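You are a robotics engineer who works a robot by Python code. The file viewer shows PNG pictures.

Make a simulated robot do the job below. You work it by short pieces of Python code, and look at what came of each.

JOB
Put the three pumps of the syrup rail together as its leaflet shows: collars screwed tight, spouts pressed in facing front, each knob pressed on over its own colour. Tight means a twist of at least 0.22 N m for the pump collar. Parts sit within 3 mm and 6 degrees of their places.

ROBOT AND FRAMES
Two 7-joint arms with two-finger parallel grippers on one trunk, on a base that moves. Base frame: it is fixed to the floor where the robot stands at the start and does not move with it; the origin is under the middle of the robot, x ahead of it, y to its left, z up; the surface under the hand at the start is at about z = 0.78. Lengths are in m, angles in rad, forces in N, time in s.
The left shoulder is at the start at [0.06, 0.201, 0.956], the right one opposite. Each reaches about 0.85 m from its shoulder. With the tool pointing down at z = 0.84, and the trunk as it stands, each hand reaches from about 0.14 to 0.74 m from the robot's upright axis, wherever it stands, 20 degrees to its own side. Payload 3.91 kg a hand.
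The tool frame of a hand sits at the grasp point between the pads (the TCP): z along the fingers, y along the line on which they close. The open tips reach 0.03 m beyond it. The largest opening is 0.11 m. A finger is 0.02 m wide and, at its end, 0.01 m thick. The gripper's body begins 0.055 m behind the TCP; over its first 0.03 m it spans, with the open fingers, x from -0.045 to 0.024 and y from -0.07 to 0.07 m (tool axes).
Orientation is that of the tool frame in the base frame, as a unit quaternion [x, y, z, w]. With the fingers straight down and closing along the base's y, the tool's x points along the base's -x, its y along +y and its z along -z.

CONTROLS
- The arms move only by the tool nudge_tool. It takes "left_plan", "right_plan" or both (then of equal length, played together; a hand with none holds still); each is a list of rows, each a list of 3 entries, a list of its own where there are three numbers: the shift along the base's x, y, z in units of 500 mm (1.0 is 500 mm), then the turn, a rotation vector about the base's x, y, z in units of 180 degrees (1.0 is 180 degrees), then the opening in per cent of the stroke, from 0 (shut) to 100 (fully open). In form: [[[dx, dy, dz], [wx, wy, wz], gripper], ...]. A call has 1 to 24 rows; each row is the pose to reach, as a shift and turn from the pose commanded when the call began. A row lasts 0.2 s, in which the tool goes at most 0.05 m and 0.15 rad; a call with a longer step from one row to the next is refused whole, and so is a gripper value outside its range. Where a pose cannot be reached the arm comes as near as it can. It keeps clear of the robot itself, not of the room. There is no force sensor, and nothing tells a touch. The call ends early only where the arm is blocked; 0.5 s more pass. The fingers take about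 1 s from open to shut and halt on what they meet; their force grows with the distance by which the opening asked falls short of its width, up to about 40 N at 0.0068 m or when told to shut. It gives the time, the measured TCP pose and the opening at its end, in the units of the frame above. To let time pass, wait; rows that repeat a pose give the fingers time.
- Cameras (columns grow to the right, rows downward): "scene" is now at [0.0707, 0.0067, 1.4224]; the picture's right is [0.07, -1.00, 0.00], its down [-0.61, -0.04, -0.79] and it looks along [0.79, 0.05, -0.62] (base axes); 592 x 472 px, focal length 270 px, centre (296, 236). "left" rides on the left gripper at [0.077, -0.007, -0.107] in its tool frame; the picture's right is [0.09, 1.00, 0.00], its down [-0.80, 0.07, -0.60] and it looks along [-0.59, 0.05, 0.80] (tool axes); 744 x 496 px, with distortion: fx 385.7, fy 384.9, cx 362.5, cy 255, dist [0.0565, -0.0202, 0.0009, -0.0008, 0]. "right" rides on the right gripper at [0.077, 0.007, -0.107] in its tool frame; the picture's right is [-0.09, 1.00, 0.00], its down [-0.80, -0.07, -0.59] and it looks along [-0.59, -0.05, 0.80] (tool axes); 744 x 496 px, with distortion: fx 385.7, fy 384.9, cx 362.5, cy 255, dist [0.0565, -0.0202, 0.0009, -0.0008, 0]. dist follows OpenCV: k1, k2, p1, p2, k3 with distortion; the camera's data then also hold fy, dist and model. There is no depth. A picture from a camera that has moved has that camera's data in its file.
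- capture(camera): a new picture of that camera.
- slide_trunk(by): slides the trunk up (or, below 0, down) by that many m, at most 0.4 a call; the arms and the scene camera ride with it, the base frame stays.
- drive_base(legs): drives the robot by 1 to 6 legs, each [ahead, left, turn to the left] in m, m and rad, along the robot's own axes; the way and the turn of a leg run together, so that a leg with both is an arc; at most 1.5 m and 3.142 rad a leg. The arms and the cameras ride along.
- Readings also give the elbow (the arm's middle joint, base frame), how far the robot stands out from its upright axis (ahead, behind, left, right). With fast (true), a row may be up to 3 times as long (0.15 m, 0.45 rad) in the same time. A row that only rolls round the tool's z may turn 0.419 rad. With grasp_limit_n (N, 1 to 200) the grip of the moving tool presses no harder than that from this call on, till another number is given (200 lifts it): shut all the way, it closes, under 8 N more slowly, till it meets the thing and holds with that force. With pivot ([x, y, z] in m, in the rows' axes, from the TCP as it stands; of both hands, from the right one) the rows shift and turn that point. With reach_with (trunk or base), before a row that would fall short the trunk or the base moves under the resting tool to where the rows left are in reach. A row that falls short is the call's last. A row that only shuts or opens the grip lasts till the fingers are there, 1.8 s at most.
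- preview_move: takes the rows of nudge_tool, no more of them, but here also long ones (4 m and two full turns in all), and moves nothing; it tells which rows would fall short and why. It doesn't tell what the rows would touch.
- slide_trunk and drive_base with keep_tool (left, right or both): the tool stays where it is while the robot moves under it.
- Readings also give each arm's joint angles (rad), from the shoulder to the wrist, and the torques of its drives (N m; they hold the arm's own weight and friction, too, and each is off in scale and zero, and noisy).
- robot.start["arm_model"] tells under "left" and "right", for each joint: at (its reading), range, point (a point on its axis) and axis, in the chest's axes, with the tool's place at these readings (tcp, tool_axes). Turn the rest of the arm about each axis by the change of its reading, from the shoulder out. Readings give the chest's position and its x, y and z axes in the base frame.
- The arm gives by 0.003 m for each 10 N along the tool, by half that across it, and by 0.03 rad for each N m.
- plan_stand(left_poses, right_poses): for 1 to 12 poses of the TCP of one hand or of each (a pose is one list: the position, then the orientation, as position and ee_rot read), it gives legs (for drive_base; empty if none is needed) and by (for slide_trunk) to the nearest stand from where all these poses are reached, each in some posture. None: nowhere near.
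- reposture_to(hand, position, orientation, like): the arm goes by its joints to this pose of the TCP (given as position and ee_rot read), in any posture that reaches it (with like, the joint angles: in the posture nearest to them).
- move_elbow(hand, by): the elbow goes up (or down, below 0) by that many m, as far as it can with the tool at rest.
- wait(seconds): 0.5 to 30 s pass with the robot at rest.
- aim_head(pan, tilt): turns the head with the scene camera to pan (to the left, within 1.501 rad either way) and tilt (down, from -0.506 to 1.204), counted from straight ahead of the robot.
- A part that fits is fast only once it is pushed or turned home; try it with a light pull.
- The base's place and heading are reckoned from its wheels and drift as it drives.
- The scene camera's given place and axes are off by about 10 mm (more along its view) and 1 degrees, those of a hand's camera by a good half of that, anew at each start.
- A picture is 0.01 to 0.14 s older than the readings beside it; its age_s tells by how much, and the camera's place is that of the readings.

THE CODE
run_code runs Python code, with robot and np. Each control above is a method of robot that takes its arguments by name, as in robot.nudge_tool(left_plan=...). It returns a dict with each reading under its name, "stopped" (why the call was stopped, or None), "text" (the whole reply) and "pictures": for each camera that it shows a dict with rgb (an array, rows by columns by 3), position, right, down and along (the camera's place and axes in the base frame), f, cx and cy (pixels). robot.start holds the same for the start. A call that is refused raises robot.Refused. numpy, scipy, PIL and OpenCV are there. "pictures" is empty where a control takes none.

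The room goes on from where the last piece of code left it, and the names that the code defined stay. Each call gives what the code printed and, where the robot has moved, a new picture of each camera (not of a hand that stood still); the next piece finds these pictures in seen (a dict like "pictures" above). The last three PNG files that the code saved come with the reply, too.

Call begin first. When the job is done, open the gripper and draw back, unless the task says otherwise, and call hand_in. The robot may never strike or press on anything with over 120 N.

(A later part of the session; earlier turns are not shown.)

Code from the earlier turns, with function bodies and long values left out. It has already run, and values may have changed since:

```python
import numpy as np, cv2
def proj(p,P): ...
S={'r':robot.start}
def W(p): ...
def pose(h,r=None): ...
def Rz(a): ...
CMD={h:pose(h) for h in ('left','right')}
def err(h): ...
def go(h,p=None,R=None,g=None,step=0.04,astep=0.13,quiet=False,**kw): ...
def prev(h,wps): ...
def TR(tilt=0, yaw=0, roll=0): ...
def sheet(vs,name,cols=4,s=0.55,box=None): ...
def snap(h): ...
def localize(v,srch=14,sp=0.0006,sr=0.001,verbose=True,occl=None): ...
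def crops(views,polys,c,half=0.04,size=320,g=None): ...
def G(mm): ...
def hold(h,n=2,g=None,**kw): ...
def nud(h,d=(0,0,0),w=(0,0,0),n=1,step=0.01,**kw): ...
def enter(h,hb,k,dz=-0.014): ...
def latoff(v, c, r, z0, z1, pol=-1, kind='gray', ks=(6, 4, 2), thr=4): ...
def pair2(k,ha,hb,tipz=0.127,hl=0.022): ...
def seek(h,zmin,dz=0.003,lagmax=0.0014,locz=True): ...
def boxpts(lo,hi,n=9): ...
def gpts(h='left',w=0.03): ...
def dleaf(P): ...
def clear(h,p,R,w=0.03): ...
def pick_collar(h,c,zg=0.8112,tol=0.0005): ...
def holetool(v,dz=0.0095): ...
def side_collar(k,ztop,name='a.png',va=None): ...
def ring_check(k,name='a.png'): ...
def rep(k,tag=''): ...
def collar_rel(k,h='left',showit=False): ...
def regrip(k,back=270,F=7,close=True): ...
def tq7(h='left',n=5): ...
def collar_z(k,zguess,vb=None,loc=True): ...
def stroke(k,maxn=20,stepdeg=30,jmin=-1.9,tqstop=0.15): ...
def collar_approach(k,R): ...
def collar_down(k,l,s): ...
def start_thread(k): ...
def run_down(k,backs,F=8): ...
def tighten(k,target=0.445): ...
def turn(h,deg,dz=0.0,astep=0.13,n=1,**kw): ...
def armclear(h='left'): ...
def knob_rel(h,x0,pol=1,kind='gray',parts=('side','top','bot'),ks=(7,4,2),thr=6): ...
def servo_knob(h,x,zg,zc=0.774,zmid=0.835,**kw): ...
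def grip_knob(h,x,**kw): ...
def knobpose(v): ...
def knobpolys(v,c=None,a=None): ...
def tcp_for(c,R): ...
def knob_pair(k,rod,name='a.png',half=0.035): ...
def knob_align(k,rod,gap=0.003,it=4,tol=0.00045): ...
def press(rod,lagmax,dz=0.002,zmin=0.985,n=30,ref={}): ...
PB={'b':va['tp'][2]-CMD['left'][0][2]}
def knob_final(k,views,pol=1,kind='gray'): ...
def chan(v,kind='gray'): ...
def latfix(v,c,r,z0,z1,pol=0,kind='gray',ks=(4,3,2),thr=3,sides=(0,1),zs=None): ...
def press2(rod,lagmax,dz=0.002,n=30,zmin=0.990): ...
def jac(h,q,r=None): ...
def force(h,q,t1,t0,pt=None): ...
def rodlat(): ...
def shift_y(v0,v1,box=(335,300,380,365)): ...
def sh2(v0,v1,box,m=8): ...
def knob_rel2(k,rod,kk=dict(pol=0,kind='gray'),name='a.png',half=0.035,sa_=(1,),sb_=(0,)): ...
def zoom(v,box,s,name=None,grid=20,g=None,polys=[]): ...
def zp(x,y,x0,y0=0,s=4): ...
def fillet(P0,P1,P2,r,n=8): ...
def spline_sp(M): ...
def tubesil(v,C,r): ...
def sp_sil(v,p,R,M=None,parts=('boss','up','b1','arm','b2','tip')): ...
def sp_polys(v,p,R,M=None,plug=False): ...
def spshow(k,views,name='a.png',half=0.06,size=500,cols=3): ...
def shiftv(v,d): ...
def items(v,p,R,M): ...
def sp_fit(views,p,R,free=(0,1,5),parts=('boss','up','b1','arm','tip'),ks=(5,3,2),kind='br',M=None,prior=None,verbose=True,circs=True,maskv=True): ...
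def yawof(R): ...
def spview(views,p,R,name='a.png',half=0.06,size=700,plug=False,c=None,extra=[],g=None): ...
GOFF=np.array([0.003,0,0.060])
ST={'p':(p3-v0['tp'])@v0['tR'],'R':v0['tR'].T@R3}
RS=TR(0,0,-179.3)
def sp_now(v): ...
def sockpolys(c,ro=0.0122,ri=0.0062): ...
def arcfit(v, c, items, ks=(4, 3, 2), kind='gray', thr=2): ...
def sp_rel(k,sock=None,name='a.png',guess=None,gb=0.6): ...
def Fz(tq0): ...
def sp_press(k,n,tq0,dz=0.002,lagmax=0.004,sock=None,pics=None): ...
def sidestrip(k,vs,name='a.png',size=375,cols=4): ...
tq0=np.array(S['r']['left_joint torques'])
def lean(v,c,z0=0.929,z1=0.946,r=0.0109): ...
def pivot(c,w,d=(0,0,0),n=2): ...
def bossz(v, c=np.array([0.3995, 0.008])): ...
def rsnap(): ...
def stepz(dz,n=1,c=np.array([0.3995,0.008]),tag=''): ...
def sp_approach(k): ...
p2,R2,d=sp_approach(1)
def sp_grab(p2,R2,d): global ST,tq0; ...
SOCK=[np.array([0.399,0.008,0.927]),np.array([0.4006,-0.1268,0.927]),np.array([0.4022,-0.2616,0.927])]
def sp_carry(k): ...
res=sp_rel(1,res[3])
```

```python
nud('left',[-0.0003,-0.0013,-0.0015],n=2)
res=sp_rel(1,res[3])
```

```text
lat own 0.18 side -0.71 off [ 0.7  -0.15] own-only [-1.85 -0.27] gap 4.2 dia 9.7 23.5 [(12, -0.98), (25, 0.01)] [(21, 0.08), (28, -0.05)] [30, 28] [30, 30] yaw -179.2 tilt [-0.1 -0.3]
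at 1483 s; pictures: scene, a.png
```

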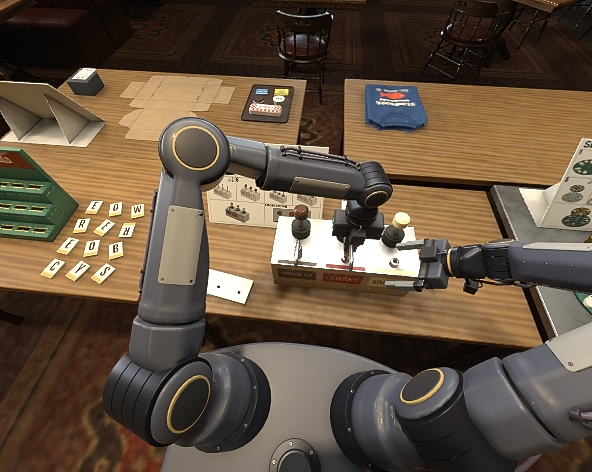

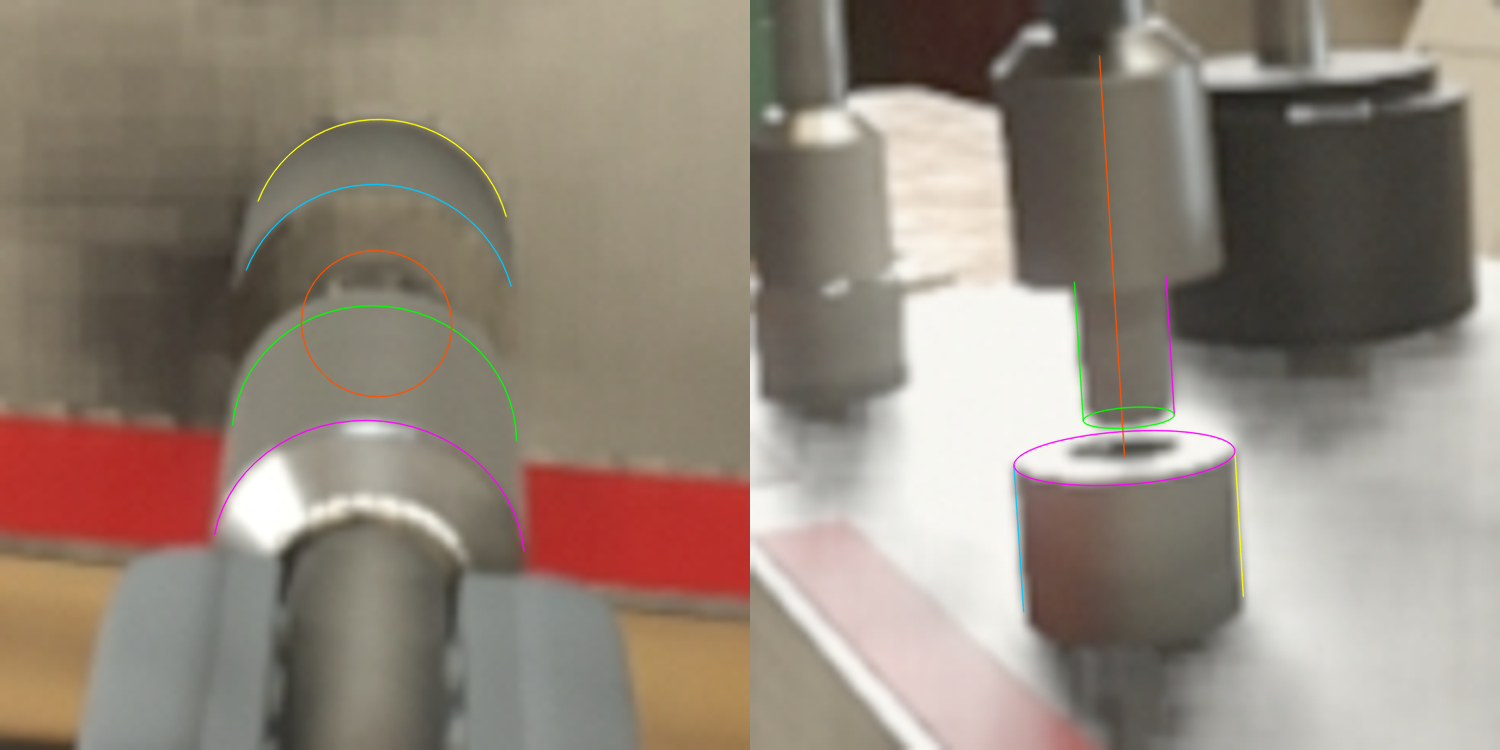

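```python
nud('left',[-0.0006,0,-0.0005],n=2)
v=snap('left'); PB['b']=(v['tp'][2]+pose('left')[0][2])/2-CMD['left'][0][2]; tq0=np.array(S['r']['left_joint torques']); print(PB)
vb0=localize(snap('right')); c1=np.array([0.4012,-0.1268])
PI=[rsnap()]
sp_press(1,7,tq0,pics=PI,lagmax=0.0035)
print(bossz(PI[-1],c1))
sidestrip(1,PI)
```

```text
{'b': np.float64(-0.000591669959627783)}
loc n 21 d mm [ 0.7  -0.68  0.23] deg [-0.   -0.02 -0.06] res 0.09
boss gap 16.5 xy [-2.3 -1.6] tilt [-0.2 -0.3] lag -0.4 F [-0.48  1.17  0.63] w 0.01
boss gap 15.2 xy [-2.8 -0.7] tilt [-0.1 -0.3] lag 0.3 F [-0.05  0.11  0.14] w 0.01
boss gap 12.8 xy [-2.4 -0.8] tilt [-0.1 -0.1] lag -0.1 F [ 0.82 -0.14 -0.69] w 0.01
boss gap 11.4 xy [-3.1  0.6] tilt [-0.1 -0.3] lag 0.5 F [-0.18  2.53  1.23] w 0.01
boss gap 9.2 xy [-2.6 -1.8] tilt [-0.1 -0. ] lag 0.4 F [-0.46  1.98  1.01] w 0.01
boss gap 7.4 xy [-3.1 -0.1] tilt [-0.1 -0.3] lag 0.5 F [-1.87  5.13  0.97] w 0.01
boss gap 5.1 xy [-1.7 -1. ] tilt [-0.  -0.4] lag 0.2 F [-0.33  2.49  2.  ] w 0.01
(np.float64(5.1), np.float64(-3.5))
at 1487 s; pictures: scene, left, a.png
```

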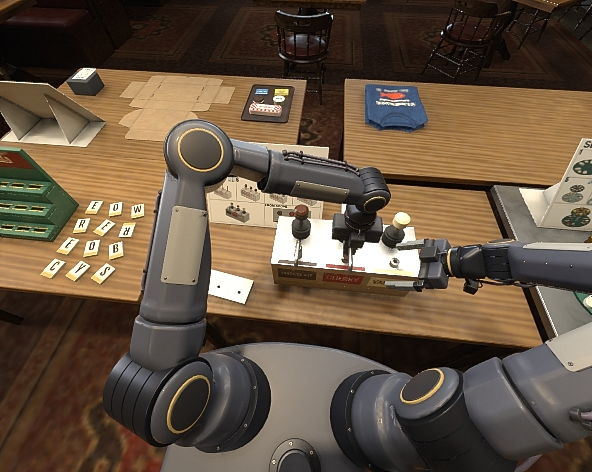

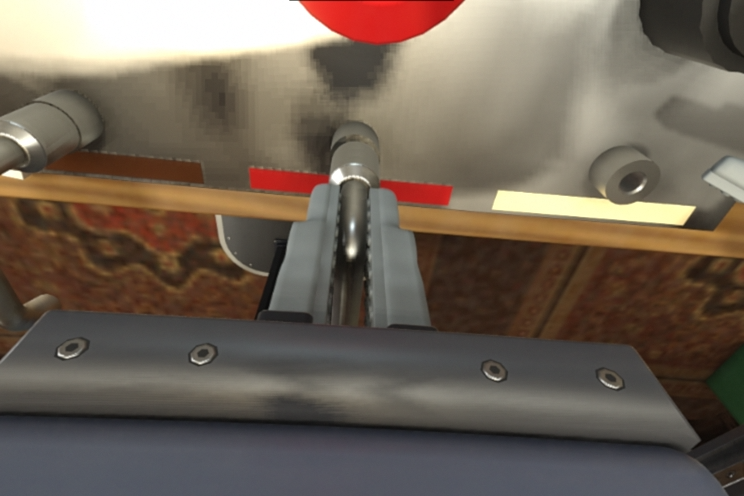

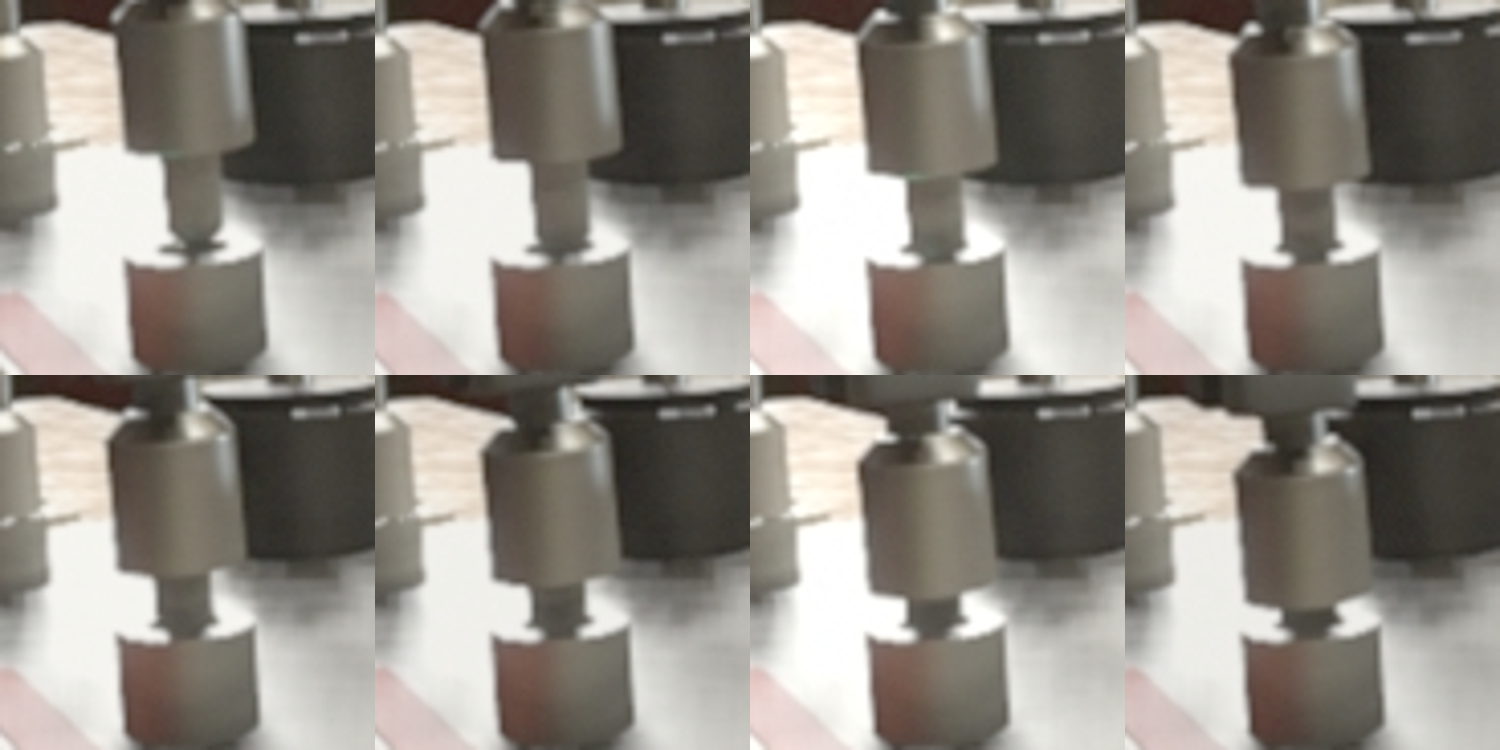

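```python
def lean(v,c,z0=0.930,z1=0.946,r=0.0109,pol=0):
    o=[]
    for a,b in ((z0,(z0+z1)/2),((z0+z1)/2,z1),(0.913,0.925)):
        s,kp,rp,n=latoff(v,c,r if a>0.92 else 0.0116,a,b,pol=pol if a>0.92 else 1,ks=(3,2,2),thr=3); o.append(kp@s)
    return ((np.array(o[:2])-o[2])*1000).round(2), round(np.degrees((o[1]-o[0])/((z1-z0)/2)),1)
def rsnap(): return localize(snap('right'),verbose=False)
nud('left',[0,0.0003,-0.002],n=2); nud('left',[0,0,-0.002],n=2); print(Fz(tq0)[:3],err('left')[0])
PI=[rsnap()]; print(lean(PI[-1],c1))
hold('left',2,g=G(30)); robot.wait(seconds=1.0); PI.append(rsnap()); print(lean(PI[-1],c1))
def sidebig(k,vs,name='a.png',size=750):
    ims=[]
    for v in vs: ims+=[np.ascontiguousarray(i[::-1,::-1]) for i in crops([v],sp_polys(v,SOCK[k],Rz(180.7))[0:14],SOCK[k]+[-0.025,0,0.025],0.06,size,0.6)]
    sheet(ims,name,cols=len(ims),s=1)
sidebig(1,PI)
```

```text
[3.35 0.87 0.55] [ 0.0015  0.0017 -0.0014]
(array([-0.05, -0.27]), np.float64(-1.6))
(array([-0.1 , -0.28]), np.float64(-1.2))
at 1491 s; pictures: scene, left, a.png
```

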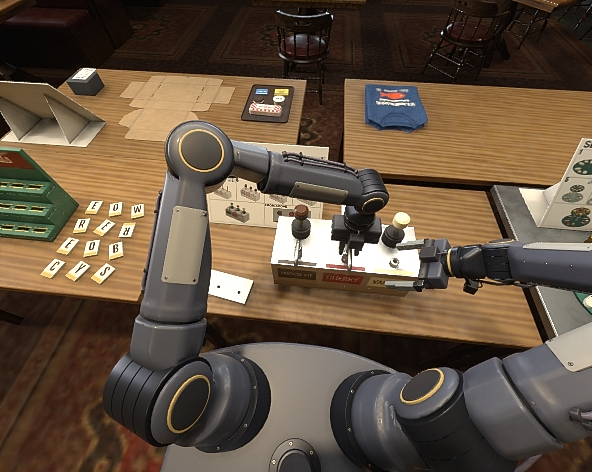

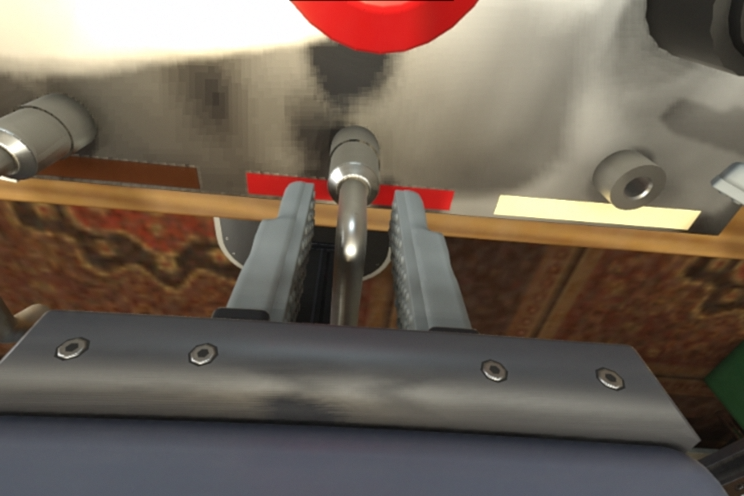

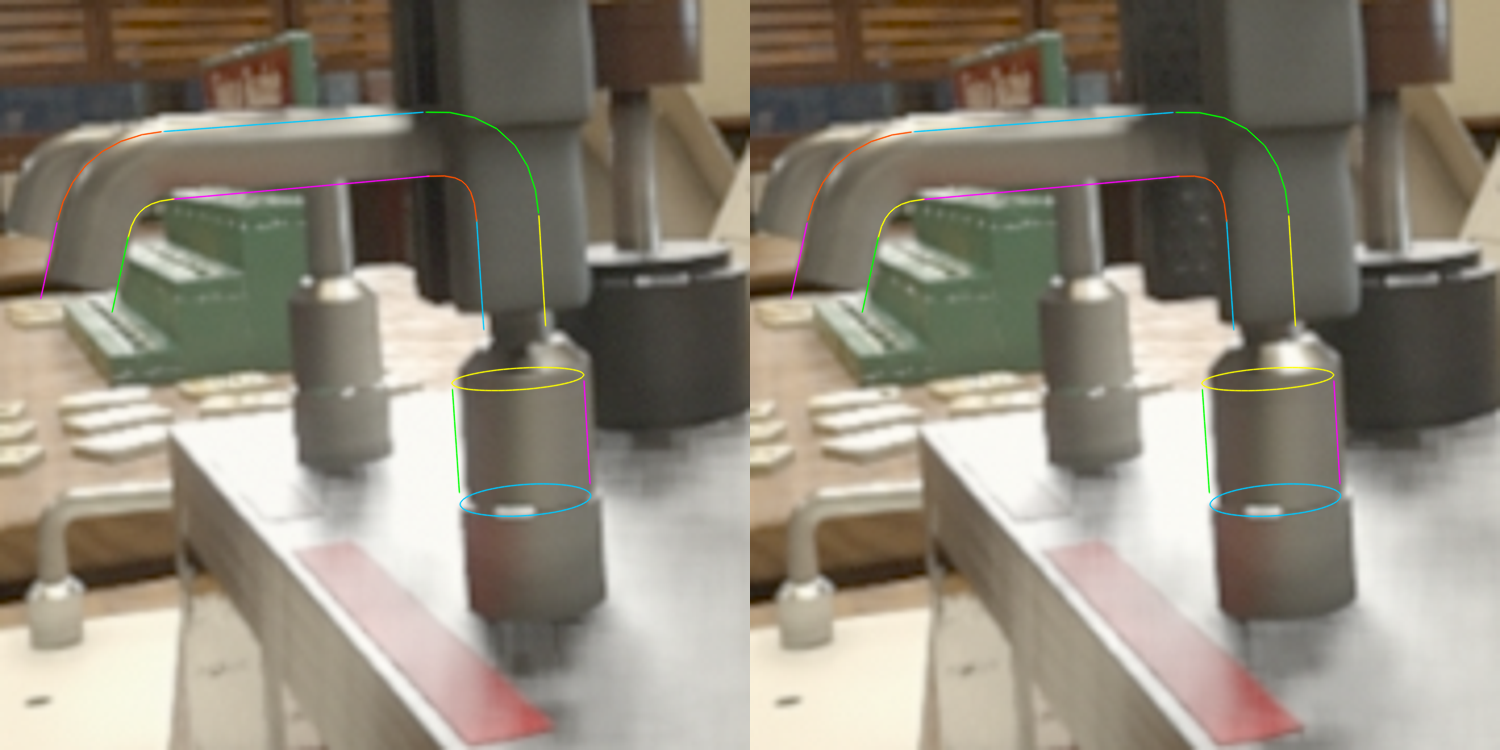

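```python
def softpull(k,f=1.5,up=0.006,name='a.png'):
    hold('left',3,g=0,grasp_limit_n=f); hold('left',2); print('w',S['r']['left_grip_width'])
    P=[rsnap()]; t0=np.array(S['r']['left_joint torques']); z0=pose('left')[0][2]
    for i in range(3):
        nud('left',[0,0,up/3],step=0.001,n=1); P.append(rsnap()); print('rise %.1f'%((pose('left')[0][2]-z0)*1000),Fz(t0)[:3],S['r']['left_grip_width'])
    sidestrip(k,P,name); return P
P=softpull(1)
```

```text
w 0.0105
rise 0.0 [-2.86  1.39 -3.05] 0.0105
rise 5.3 [-3.52  2.41 -0.06] 0.0105
rise 6.8 [-1.23 -0.53 -1.73] 0.0105
at 1497 s; pictures: scene, left, a.png
```

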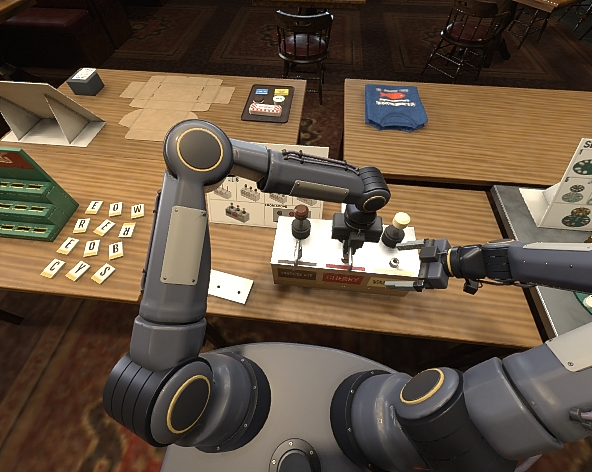

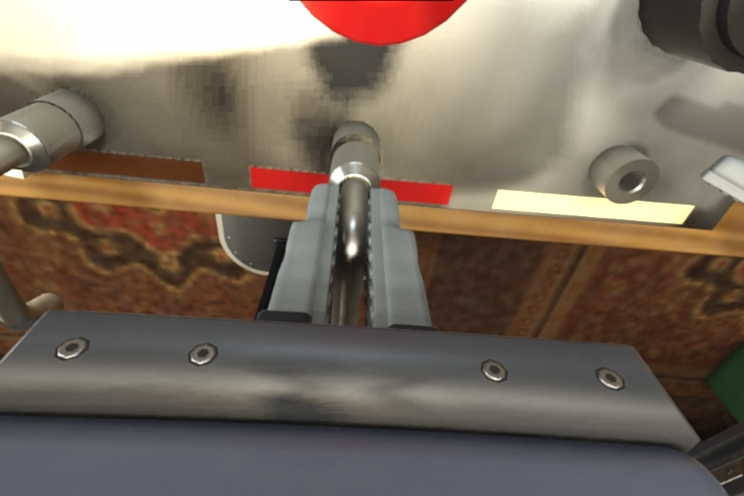

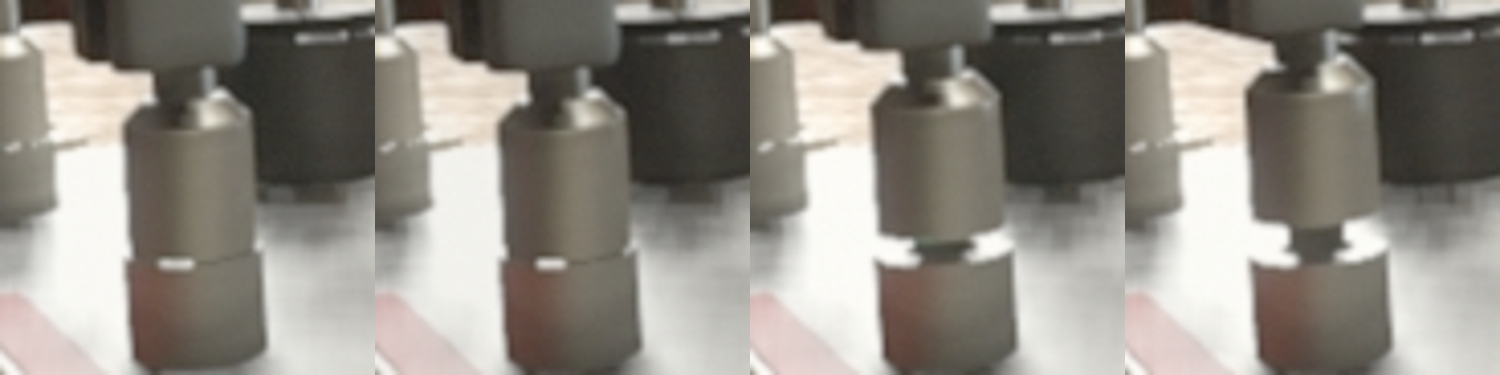

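```python
def vshift(v0,v1,P,hw=(14,9),s=14):
    uv=proj(v0,np.asarray(P))[0]; u,w=int(round(uv[0])),int(round(uv[1])); a=chan(v0); b=chan(v1)
    T=a[w-hw[1]:w+hw[1]+1,u-hw[0]:u+hw[0]+1]; I=b[w-hw[1]-s:w+hw[1]+s+1,u-hw[0]-4:u+hw[0]+5]
    T=cv2.resize(T,None,fx=4,fy=4,interpolation=cv2.INTER_CUBIC); I=cv2.resize(I,None,fx=4,fy=4,interpolation=cv2.INTER_CUBIC)
    r=cv2.matchTemplate(I,T,cv2.TM_CCOEFF_NORMED); j,i=np.unravel_index(r.argmax(),r.shape)
    return (j/4-s)*proj(v0,np.asarray(P))[1]/v0['f']*1000
REF=P[0]
def gap(v,k,ref=None):
    ref=ref or REF; c=SOCK[k]+[0.001,0,0]
    return round(vshift(ref,v,c+[0,0,0.0235],hw=(13,7))-vshift(ref,v,c+[0,0,-0.016],hw=(22,6),s=5),2)
print([gap(v,1) for v in P])
hold('left',2,g=0,grasp_limit_n=40)
def stepz(dz,n,k,tag=''):
    for i in range(n):
        nud('left',[0,0,dz],step=0.003,n=2)
        print(tag,'cmd z %.4f'%CMD['left'][0][2],'read %.4f'%pose('left')[0][2],'gap',gap(snap('right'),k),'F',Fz(tq0)[:3])
stepz(-0.001,3,1,'dn'); stepz(0.0007,4,1,'up')
```

```text
[np.float64(0.0), np.float64(0.18), np.float64(3.63), np.float64(6.04)]
dn cmd z 0.9961 read 0.9945 gap 5.0 F [ 1.4  -1.12  0.1 ]
dn cmd z 0.9951 read 0.9946 gap 4.31 F [-0.05 -0.46 -0.06]
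dn cmd z 0.9941 read 0.9932 gap 3.28 F [ 0.75 -0.27  0.18]
up cmd z 0.9948 read 0.9932 gap 3.28 F [-0.09  0.98 -0.3 ]
up cmd z 0.9955 read 0.9940 gap 4.31 F [-0.03  0.49 -0.89]
up cmd z 0.9962 read 0.9941 gap 4.31 F [ 0.38  0.18 -0.37]
up cmd z 0.9969 read 0.9966 gap 5.52 F [-0.11  0.95 -0.13]
at 1503 s; pictures: scene
```

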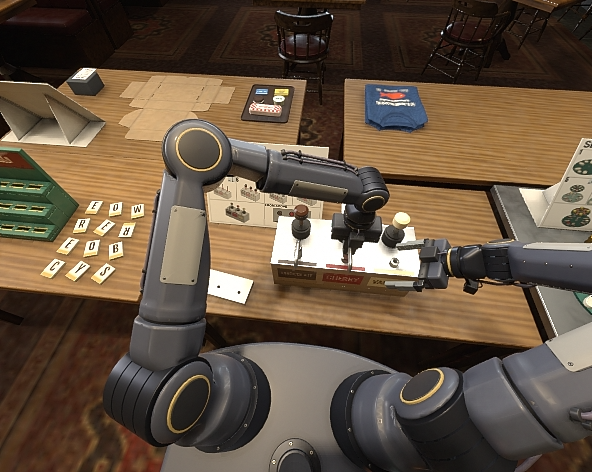

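```python
stepz(-0.0015,2,1,'dn'); stepz(-0.0005,7,1,'dn')
```

```text
dn cmd z 0.9954 read 0.9938 gap 4.66 F [0.17 0.5  0.31]
dn cmd z 0.9939 read 0.9941 gap 3.45 F [ 3.49 -0.18  0.64]
dn cmd z 0.9934 read 0.9918 gap 2.42 F [1.2  0.82 0.78]
dn cmd z 0.9929 read 0.9917 gap 2.24 F [ 0.47 -0.63  0.27]
dn cmd z 0.9924 read 0.9915 gap 1.21 F [-0.03  0.35  0.01]
dn cmd z 0.9919 read 0.9913 gap 0.35 F [ 1.04 -0.37  0.17]
dn cmd z 0.9914 read 0.9913 gap 0.17 F [ 1.53 -0.83 -0.37]
dn cmd z 0.9909 read 0.9913 gap 0.17 F [ 0.56  0.12 -0.39]
dn cmd z 0.9904 read 0.9909 gap 0.0 F [ 4.61 -1.44  2.15]
at 1509 s; pictures: scene, left
```

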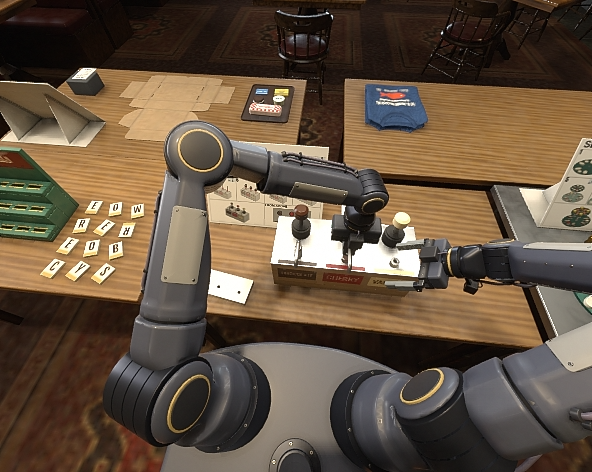

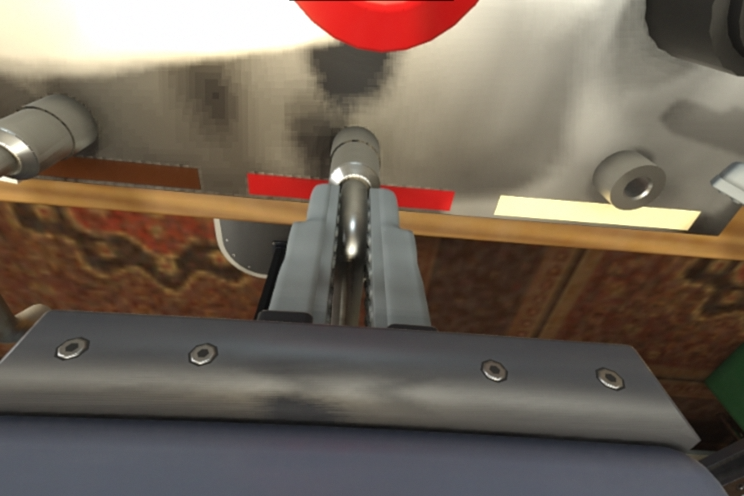

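```python
stepz(-0.0033,4,1,'press')
```

```text
press cmd z 0.9871 read 0.9909 gap -0.18 F [1.52 0.61 8.65]
press cmd z 0.9838 read 0.9909 gap -0.18 F [ 4.63  0.91 16.08]
press cmd z 0.9805 read 0.9909 gap 0.35 F [ 2.73  1.62 22.08]
press cmd z 0.9772 read 0.9909 gap 0.18 F [ 2.21  1.53 28.6 ]
at 1512 s; pictures: scene
```

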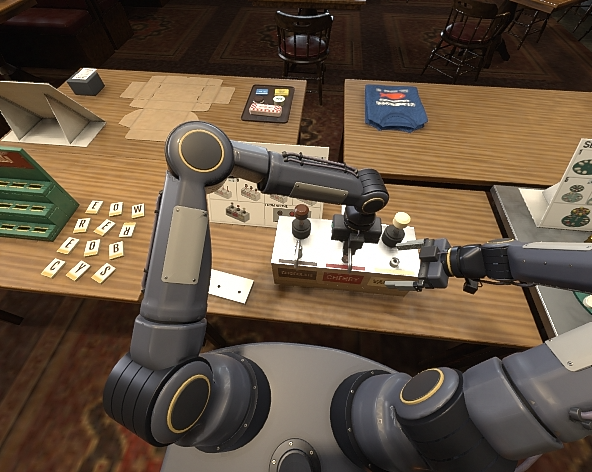

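```python
stepz(-0.002,1,1,'press'); stepz(0.005,3,1,'ease'); stepz(0.0011,1,1,'zero'); stepz(0.0006,4,1,'pull')
```

```text
press cmd z 0.9752 read 0.9908 gap 0.18 F [ 1.46  2.72 33.97]
ease cmd z 0.9802 read 0.9908 gap 0.36 F [ 1.24  3.52 24.26]
ease cmd z 0.9852 read 0.9908 gap 0.36 F [ 0.5   1.54 13.01]
ease cmd z 0.9902 read 0.9908 gap -0.17 F [-0.77  0.74  2.1 ]
zero cmd z 0.9913 read 0.9908 gap 0.18 F [-0.99  2.36 -0.11]
pull cmd z 0.9919 read 0.9908 gap 0.18 F [-0.91  3.78 -1.85]
pull cmd z 0.9925 read 0.9908 gap 0.18 F [-0.26  2.55 -1.81]
pull cmd z 0.9931 read 0.9908 gap 0.18 F [ 2.43  0.4  -4.26]
pull cmd z 0.9937 read 0.9908 gap 0.18 F [ 1.92  3.13 -6.43]
at 1519 s; pictures: scene
```

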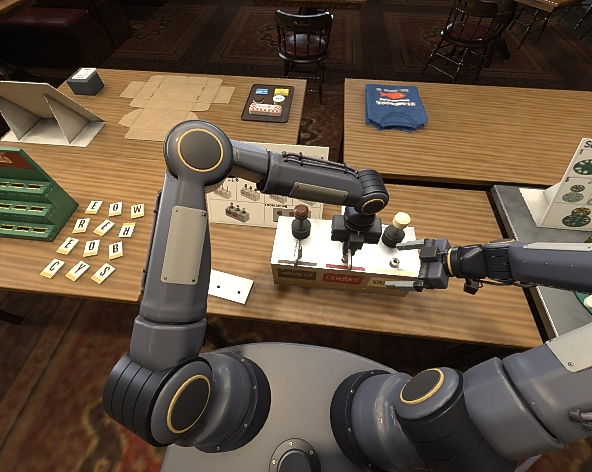

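```python
stepz(-0.0065,2,1,'press'); stepz(0.0048,2,1,'ease')
hold('left',2,g=G(34)); v=rsnap(); print('gap',gap(v,1),lean(v,c1))
nud('left',[0,0,0.015],step=0.006,n=0); nud('left',[0,0,0.035],step=0.015,n=1)
va=snap('left'); vb=rsnap()
p_,R_=sp_fit([va],SOCK[1],Rz(180.7),parts=('boss','up','b1','arm'),kind='gray'); print(p_,yawof(R_))
spview([va],p_,R_,'a.png',g=0.7,half=0.07,size=800)
sidebig(1,[vb],'b.png')
```

```text
press cmd z 0.9872 read 0.9908 gap 0.0 F [2.4  2.88 7.98]
press cmd z 0.9807 read 0.9908 gap 0.35 F [-0.39  7.29 24.07]
ease cmd z 0.9855 read 0.9908 gap 0.36 F [ 1.29  4.18 13.34]
ease cmd z 0.9903 read 0.9908 gap 0.0 F [-1.73  5.18  1.5 ]
gap -0.17 (array([-0.03, -0.29]), np.float64(-1.8))
spfit d [-1.38 -0.27  0.  ] [0.   0.   0.21] res 0.74 131
[ 0.3992 -0.1271  0.927 ] -179.08857213080313
at 1526 s; pictures: scene, left, a.png, b.png
```

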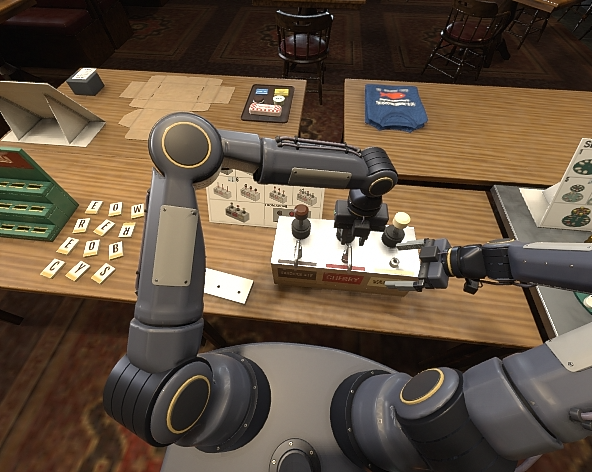

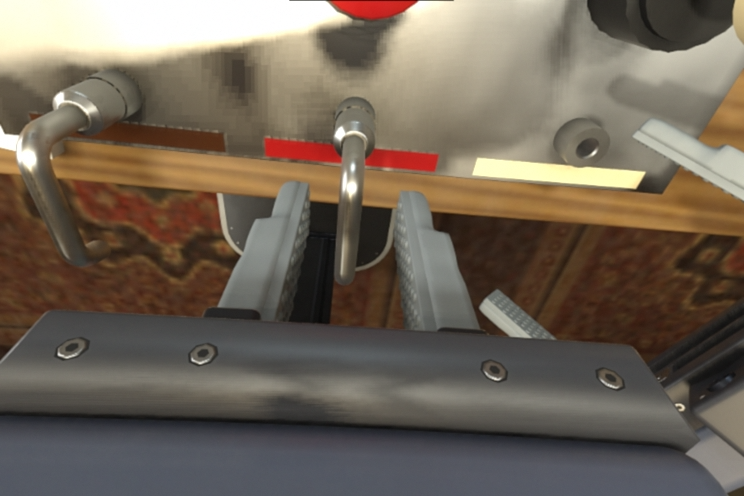

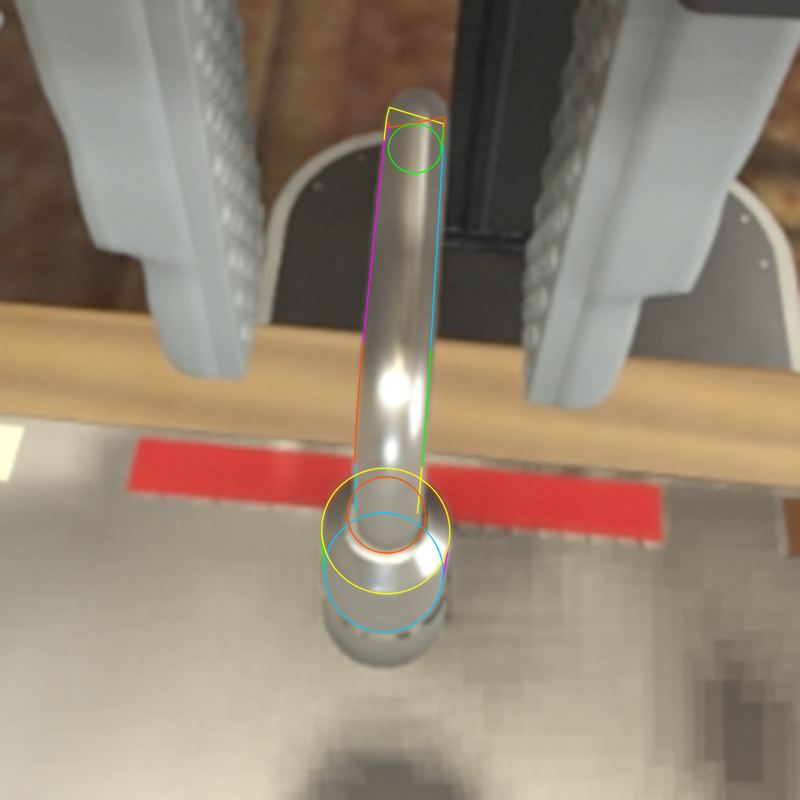

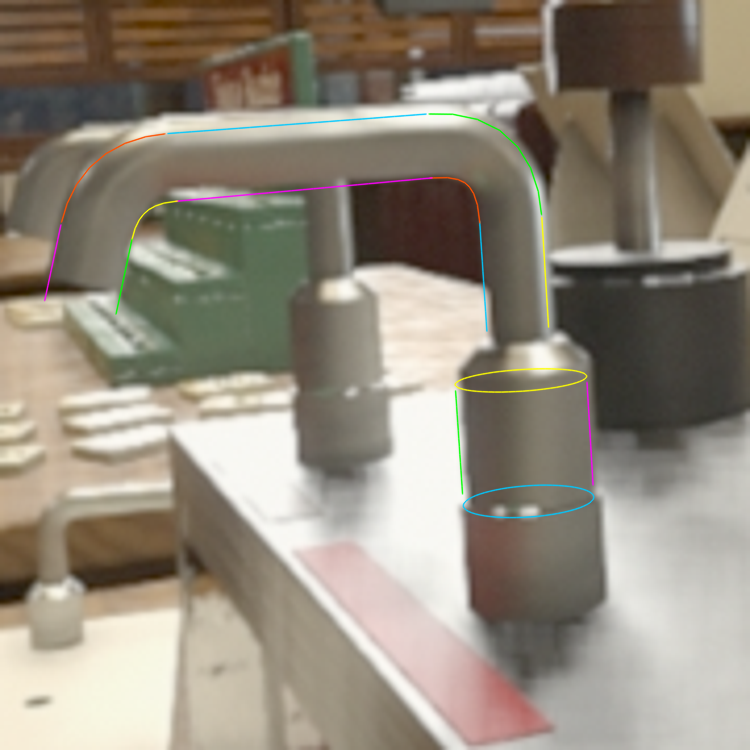

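```python
go('left',[0.39,-0.11,1.11],quiet=True)
go('right',[0.36,-0.30,1.0],TR(47,72),step=0.02,quiet=True)
go('right',[0.363,-0.395,1.0],TR(47,72),step=0.03,quiet=True)
go('right',[0.363,-0.395,0.985],TR(47,72),step=0.02); print(W(S['r']['right_elbow']))
go('left',[0.36,0.12,1.11],TR(0,0,-179),quiet=True)
go('left',None,TR(0,0,-95),quiet=True); go('left',[0.35,0.25,1.08],TR(0,0,-9))
p2,R2,d=sp_approach(2); armclear('left')
```

```text
right p [ 0.3626 -0.3928  0.983 ] err mm [-0.4  2.2 -2. ] deg [ 0.1 -0.2 -0. ] w 0.1096 q [0.956, 0.541, 0.208, 1.772, 0.443, 1.021, -2.335] tq [-4.17, -12.4, 2.53, -2.04, 0.39, 0.6, 0.01]
[ 0.1299 -0.4673  1.3697]
left p [0.35   0.2503 1.0799] err mm [-0.   0.3 -0.1] deg [ 0.3 -0.2  0.3] w 0.034 q [0.386, 0.202, 0.339, 1.967, -0.497, 1.018, 0.056] tq [-3.27, -9.16, 2.56, -5.84, 0.0, 0.05, 0.04]
left p [0.3448 0.3226 0.8881] err mm [-0.5  0.2 -3.9] deg [-0.   0.1  0.4] w 0.0362 q [0.552, 0.63, 0.103, 1.981, -0.831, 0.515, 0.098] tq [-4.22, -12.75, 1.89, -2.53, -0.1, -0.1, 0.05]
spfit d [-0.36  2.45  0.  ] [0.   0.   0.23] res 0.39 84
grasp pt in tool [-0.8  1.8 49.7] yaw -8.851550884785832 -8.73038778894751
spfit d [ 0.57 -0.85  0.  ] [0.   0.   0.29] res 0.35 61
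grasp pt in tool [-0.4  0.1  1. ] yaw -8.558089072925316 -8.977870485164544 tilt [0.05 0.14]
elbow [0.225 0.366 1.331] wrist [0.343 0.323 1.046] forearm axis to leaflet mm 352 {'fing': 230, 'body': 229, 'wrist': 252, 'cam': 317}
at 1542 s; pictures: scene, right, left, a.png
```

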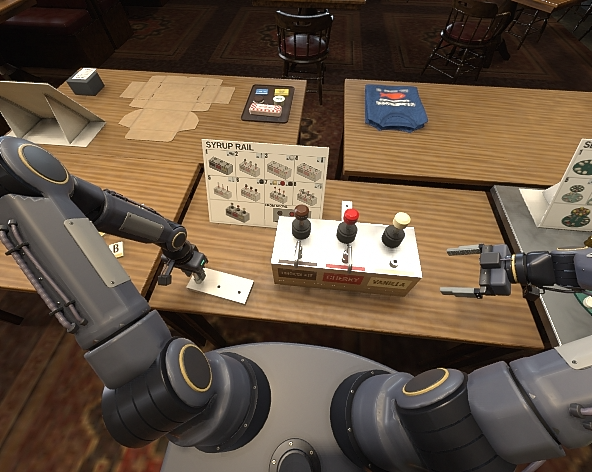

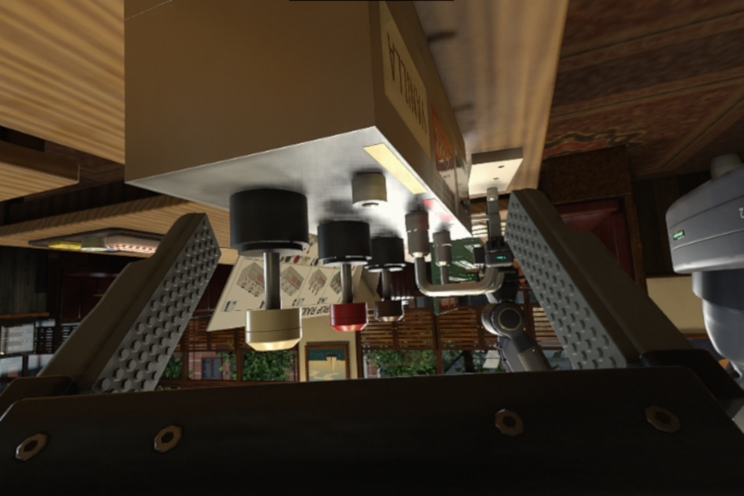

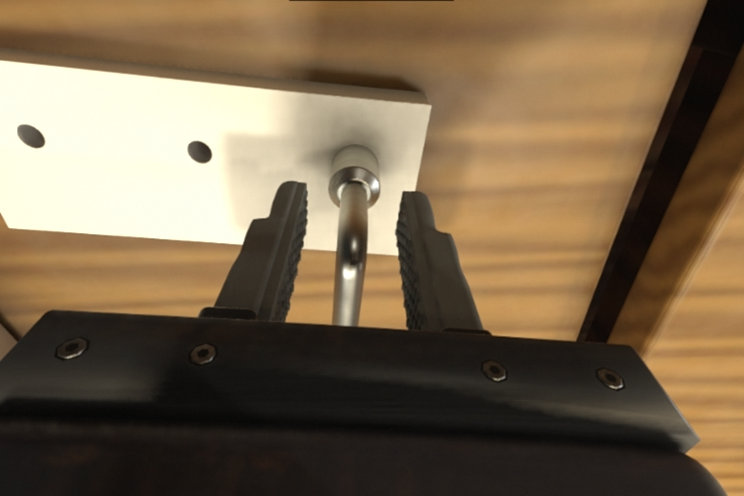

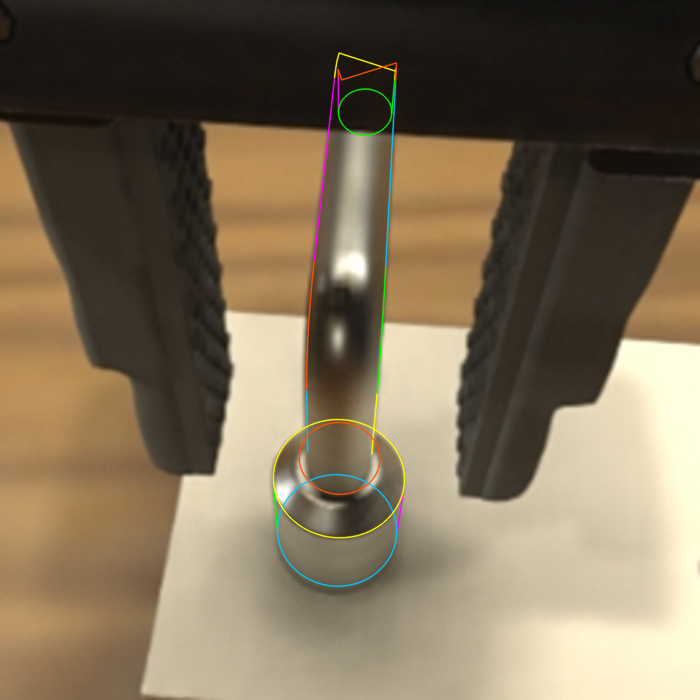

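```python
sp_grab(p2,R2,d*0)
a=yawof(-ST['R']); print('fit yaw in tool',a)
Rt=ST['R']; ang=np.degrees(np.arctan2(Rt[1,0],-Rt[0,0])); ST['R']=Rt@Rz(-ang); print(ang,ST['R'].round(3))
vq=snap('left')
prev('left',[([0.34,0.22,1.06],None),([0.36,0.12,1.12],None),(None if 0 else [0.36,0.12,1.12],TR(0,0,-95)),([0.36,0.12,1.12],RS),(SOCK[2]-RS@ST['p']+[0,0,0.13],RS),(SOCK[2]-RS@ST['p']+[0,0,-0.01],RS)])
```

```text
spfit d [-0.08  0.88  0.  ] [0.   0.   0.04] res 0.53 67
grasp pt in tool [-1.2 -0.6  2.5]
w 0.0102
spfit d [0.15 0.13 0.  ] [ 0.    0.   -0.99] res 0.4 53
spout in tool [ 1.8 -0.1 62. ] [[-1.    -0.009 -0.001]
 [-0.009  1.     0.001]
 [ 0.001  0.001 -1.   ]]
[-0.0005  0.0002 -0.0021] [-1.21  0.4  -0.62]
[-0.0006 -0.0009 -0.0002] [-0.05  0.26 -0.5 ]
fit yaw in tool 0.5001609822309093
-0.5001609822309093 [[-1.     0.    -0.001]
 [-0.     1.     0.001]
 [ 0.001  0.001 -1.   ]]
every row is in reach
at 1547 s; pictures: scene, left
```

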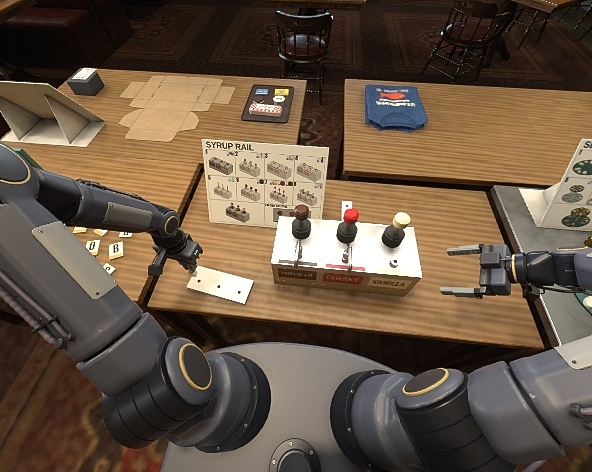

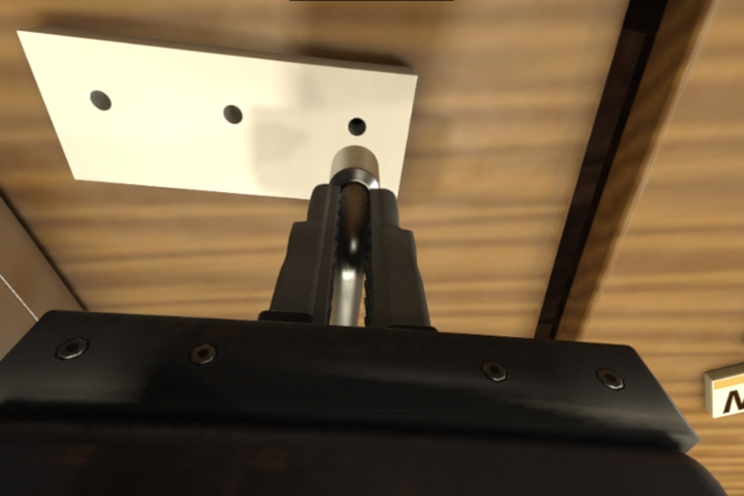

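```python
sp_carry(2); armclear('left')
res=sp_rel(2)
```

```text
left p [0.3594 0.1193 1.1183] err mm [-0.6 -0.7 -1.7] deg [-0.1  0.5  0.4] w 0.0102 q [0.475, 0.426, 0.984, 1.892, -0.684, 1.283, -2.339] tq [-4.4, -10.19, 4.13, -4.89, 0.04, 0.02, 0.06]
left p [ 0.3986 -0.2625  1.1171] err mm [-1.8 -0.8 -1.9] deg [-0.3  0.2  0. ] w 0.0102 q [-0.623, 1.234, 0.761, 0.85, -0.873, 1.593, -1.923] tq [-5.11, -17.45, 4.16, -5.36, -0.01, -0.05, -0.03]
left p [ 0.3995 -0.2623  1.0253] err mm [-1.  -0.7 -3.7] deg [-0.3  0.2 -0.1] w 0.0102 q [-0.553, 1.33, 0.73, 0.988, -0.937, 1.405, -1.864] tq [-5.57, -17.43, 4.5, -4.62, 0.01, 0.03, -0.06]
elbow [0.307 0.033 1.281] wrist [ 0.4   -0.261  1.23 ] forearm axis to leaflet mm 446 {'fing': 329, 'body': 329, 'wrist': 357, 'cam': 309}
lat own 1.77 side -1.84 off [ 1.35 -1.69] own-only [-0.68 -1.82] gap 22.0 dia 10.2 23.7 [(15, -0.9), (25, 0.18)] [(27, 0.45), (29, -0.23)] [25, 30] [30, 30] yaw -179.3 tilt [0.1 0.1]
at 1560 s; pictures: scene, left, a.png
```

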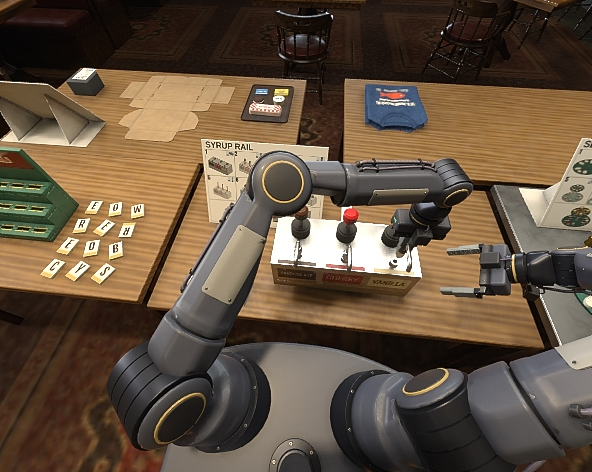

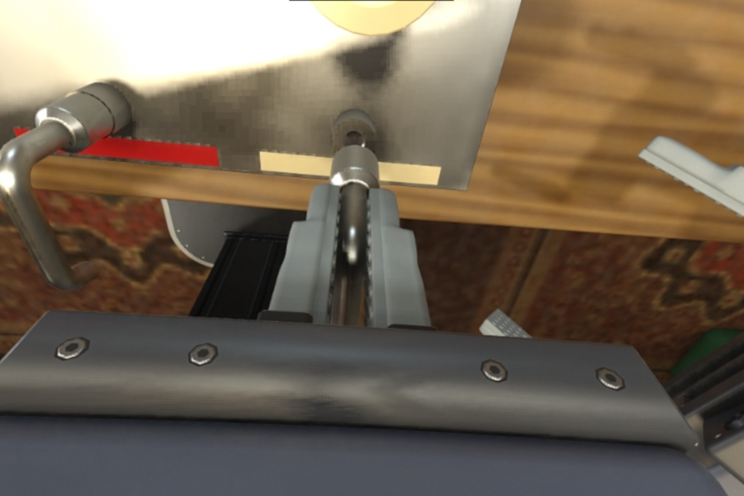

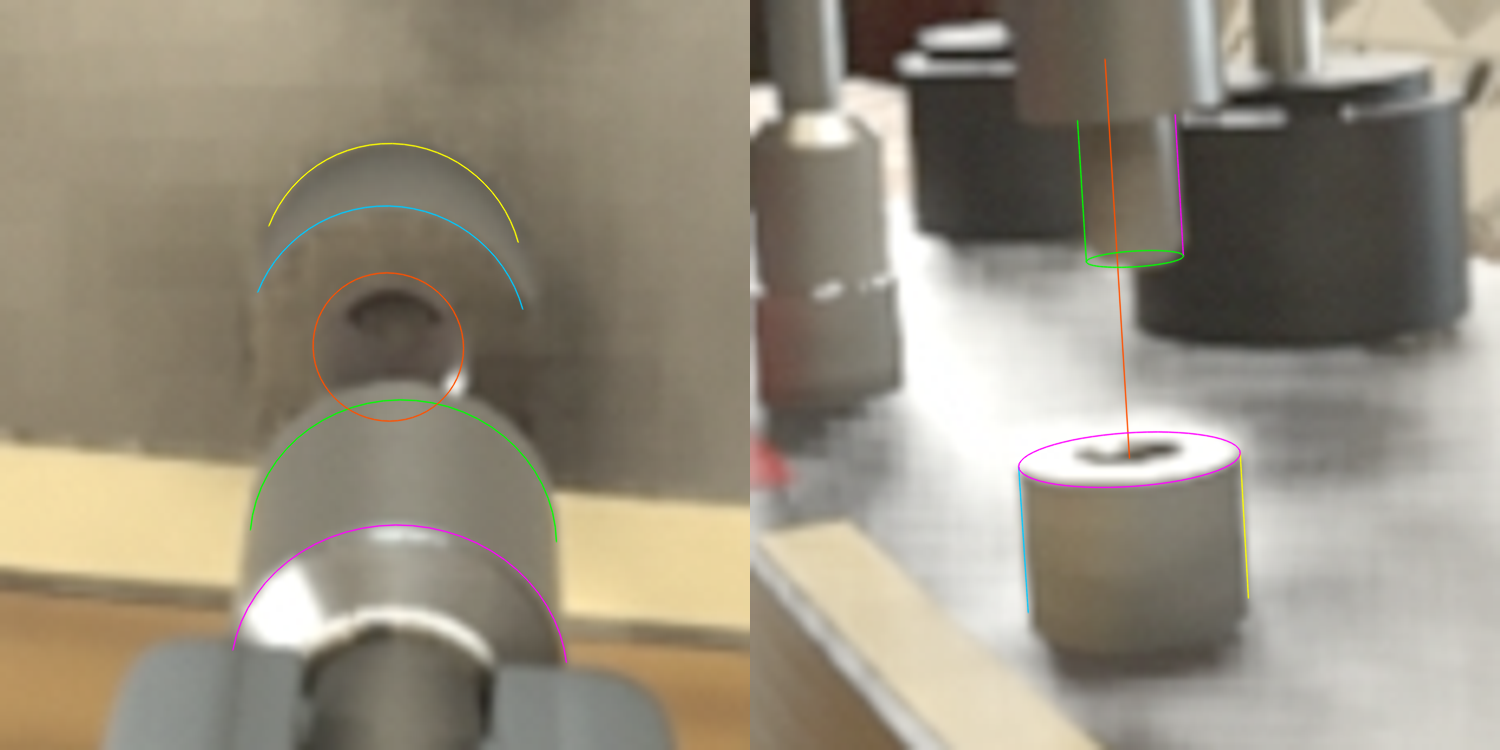

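```python
nud('left',[-0.0013,0.0011,-0.017],step=0.006,n=2)
res=sp_rel(2,res[3])
```

```text
lat own -0.81 side 0.02 off [0.26 0.82] own-only [-2.45  0.66] gap 5.0 dia 9.8 23.6 [(12, -1.2), (25, 0.08)] [(20, 0.8), (29, -0.22)] [30, 30] [30, 30] yaw -179.3 tilt [0.1 0.1]
at 1562 s; pictures: scene, left, a.png
```

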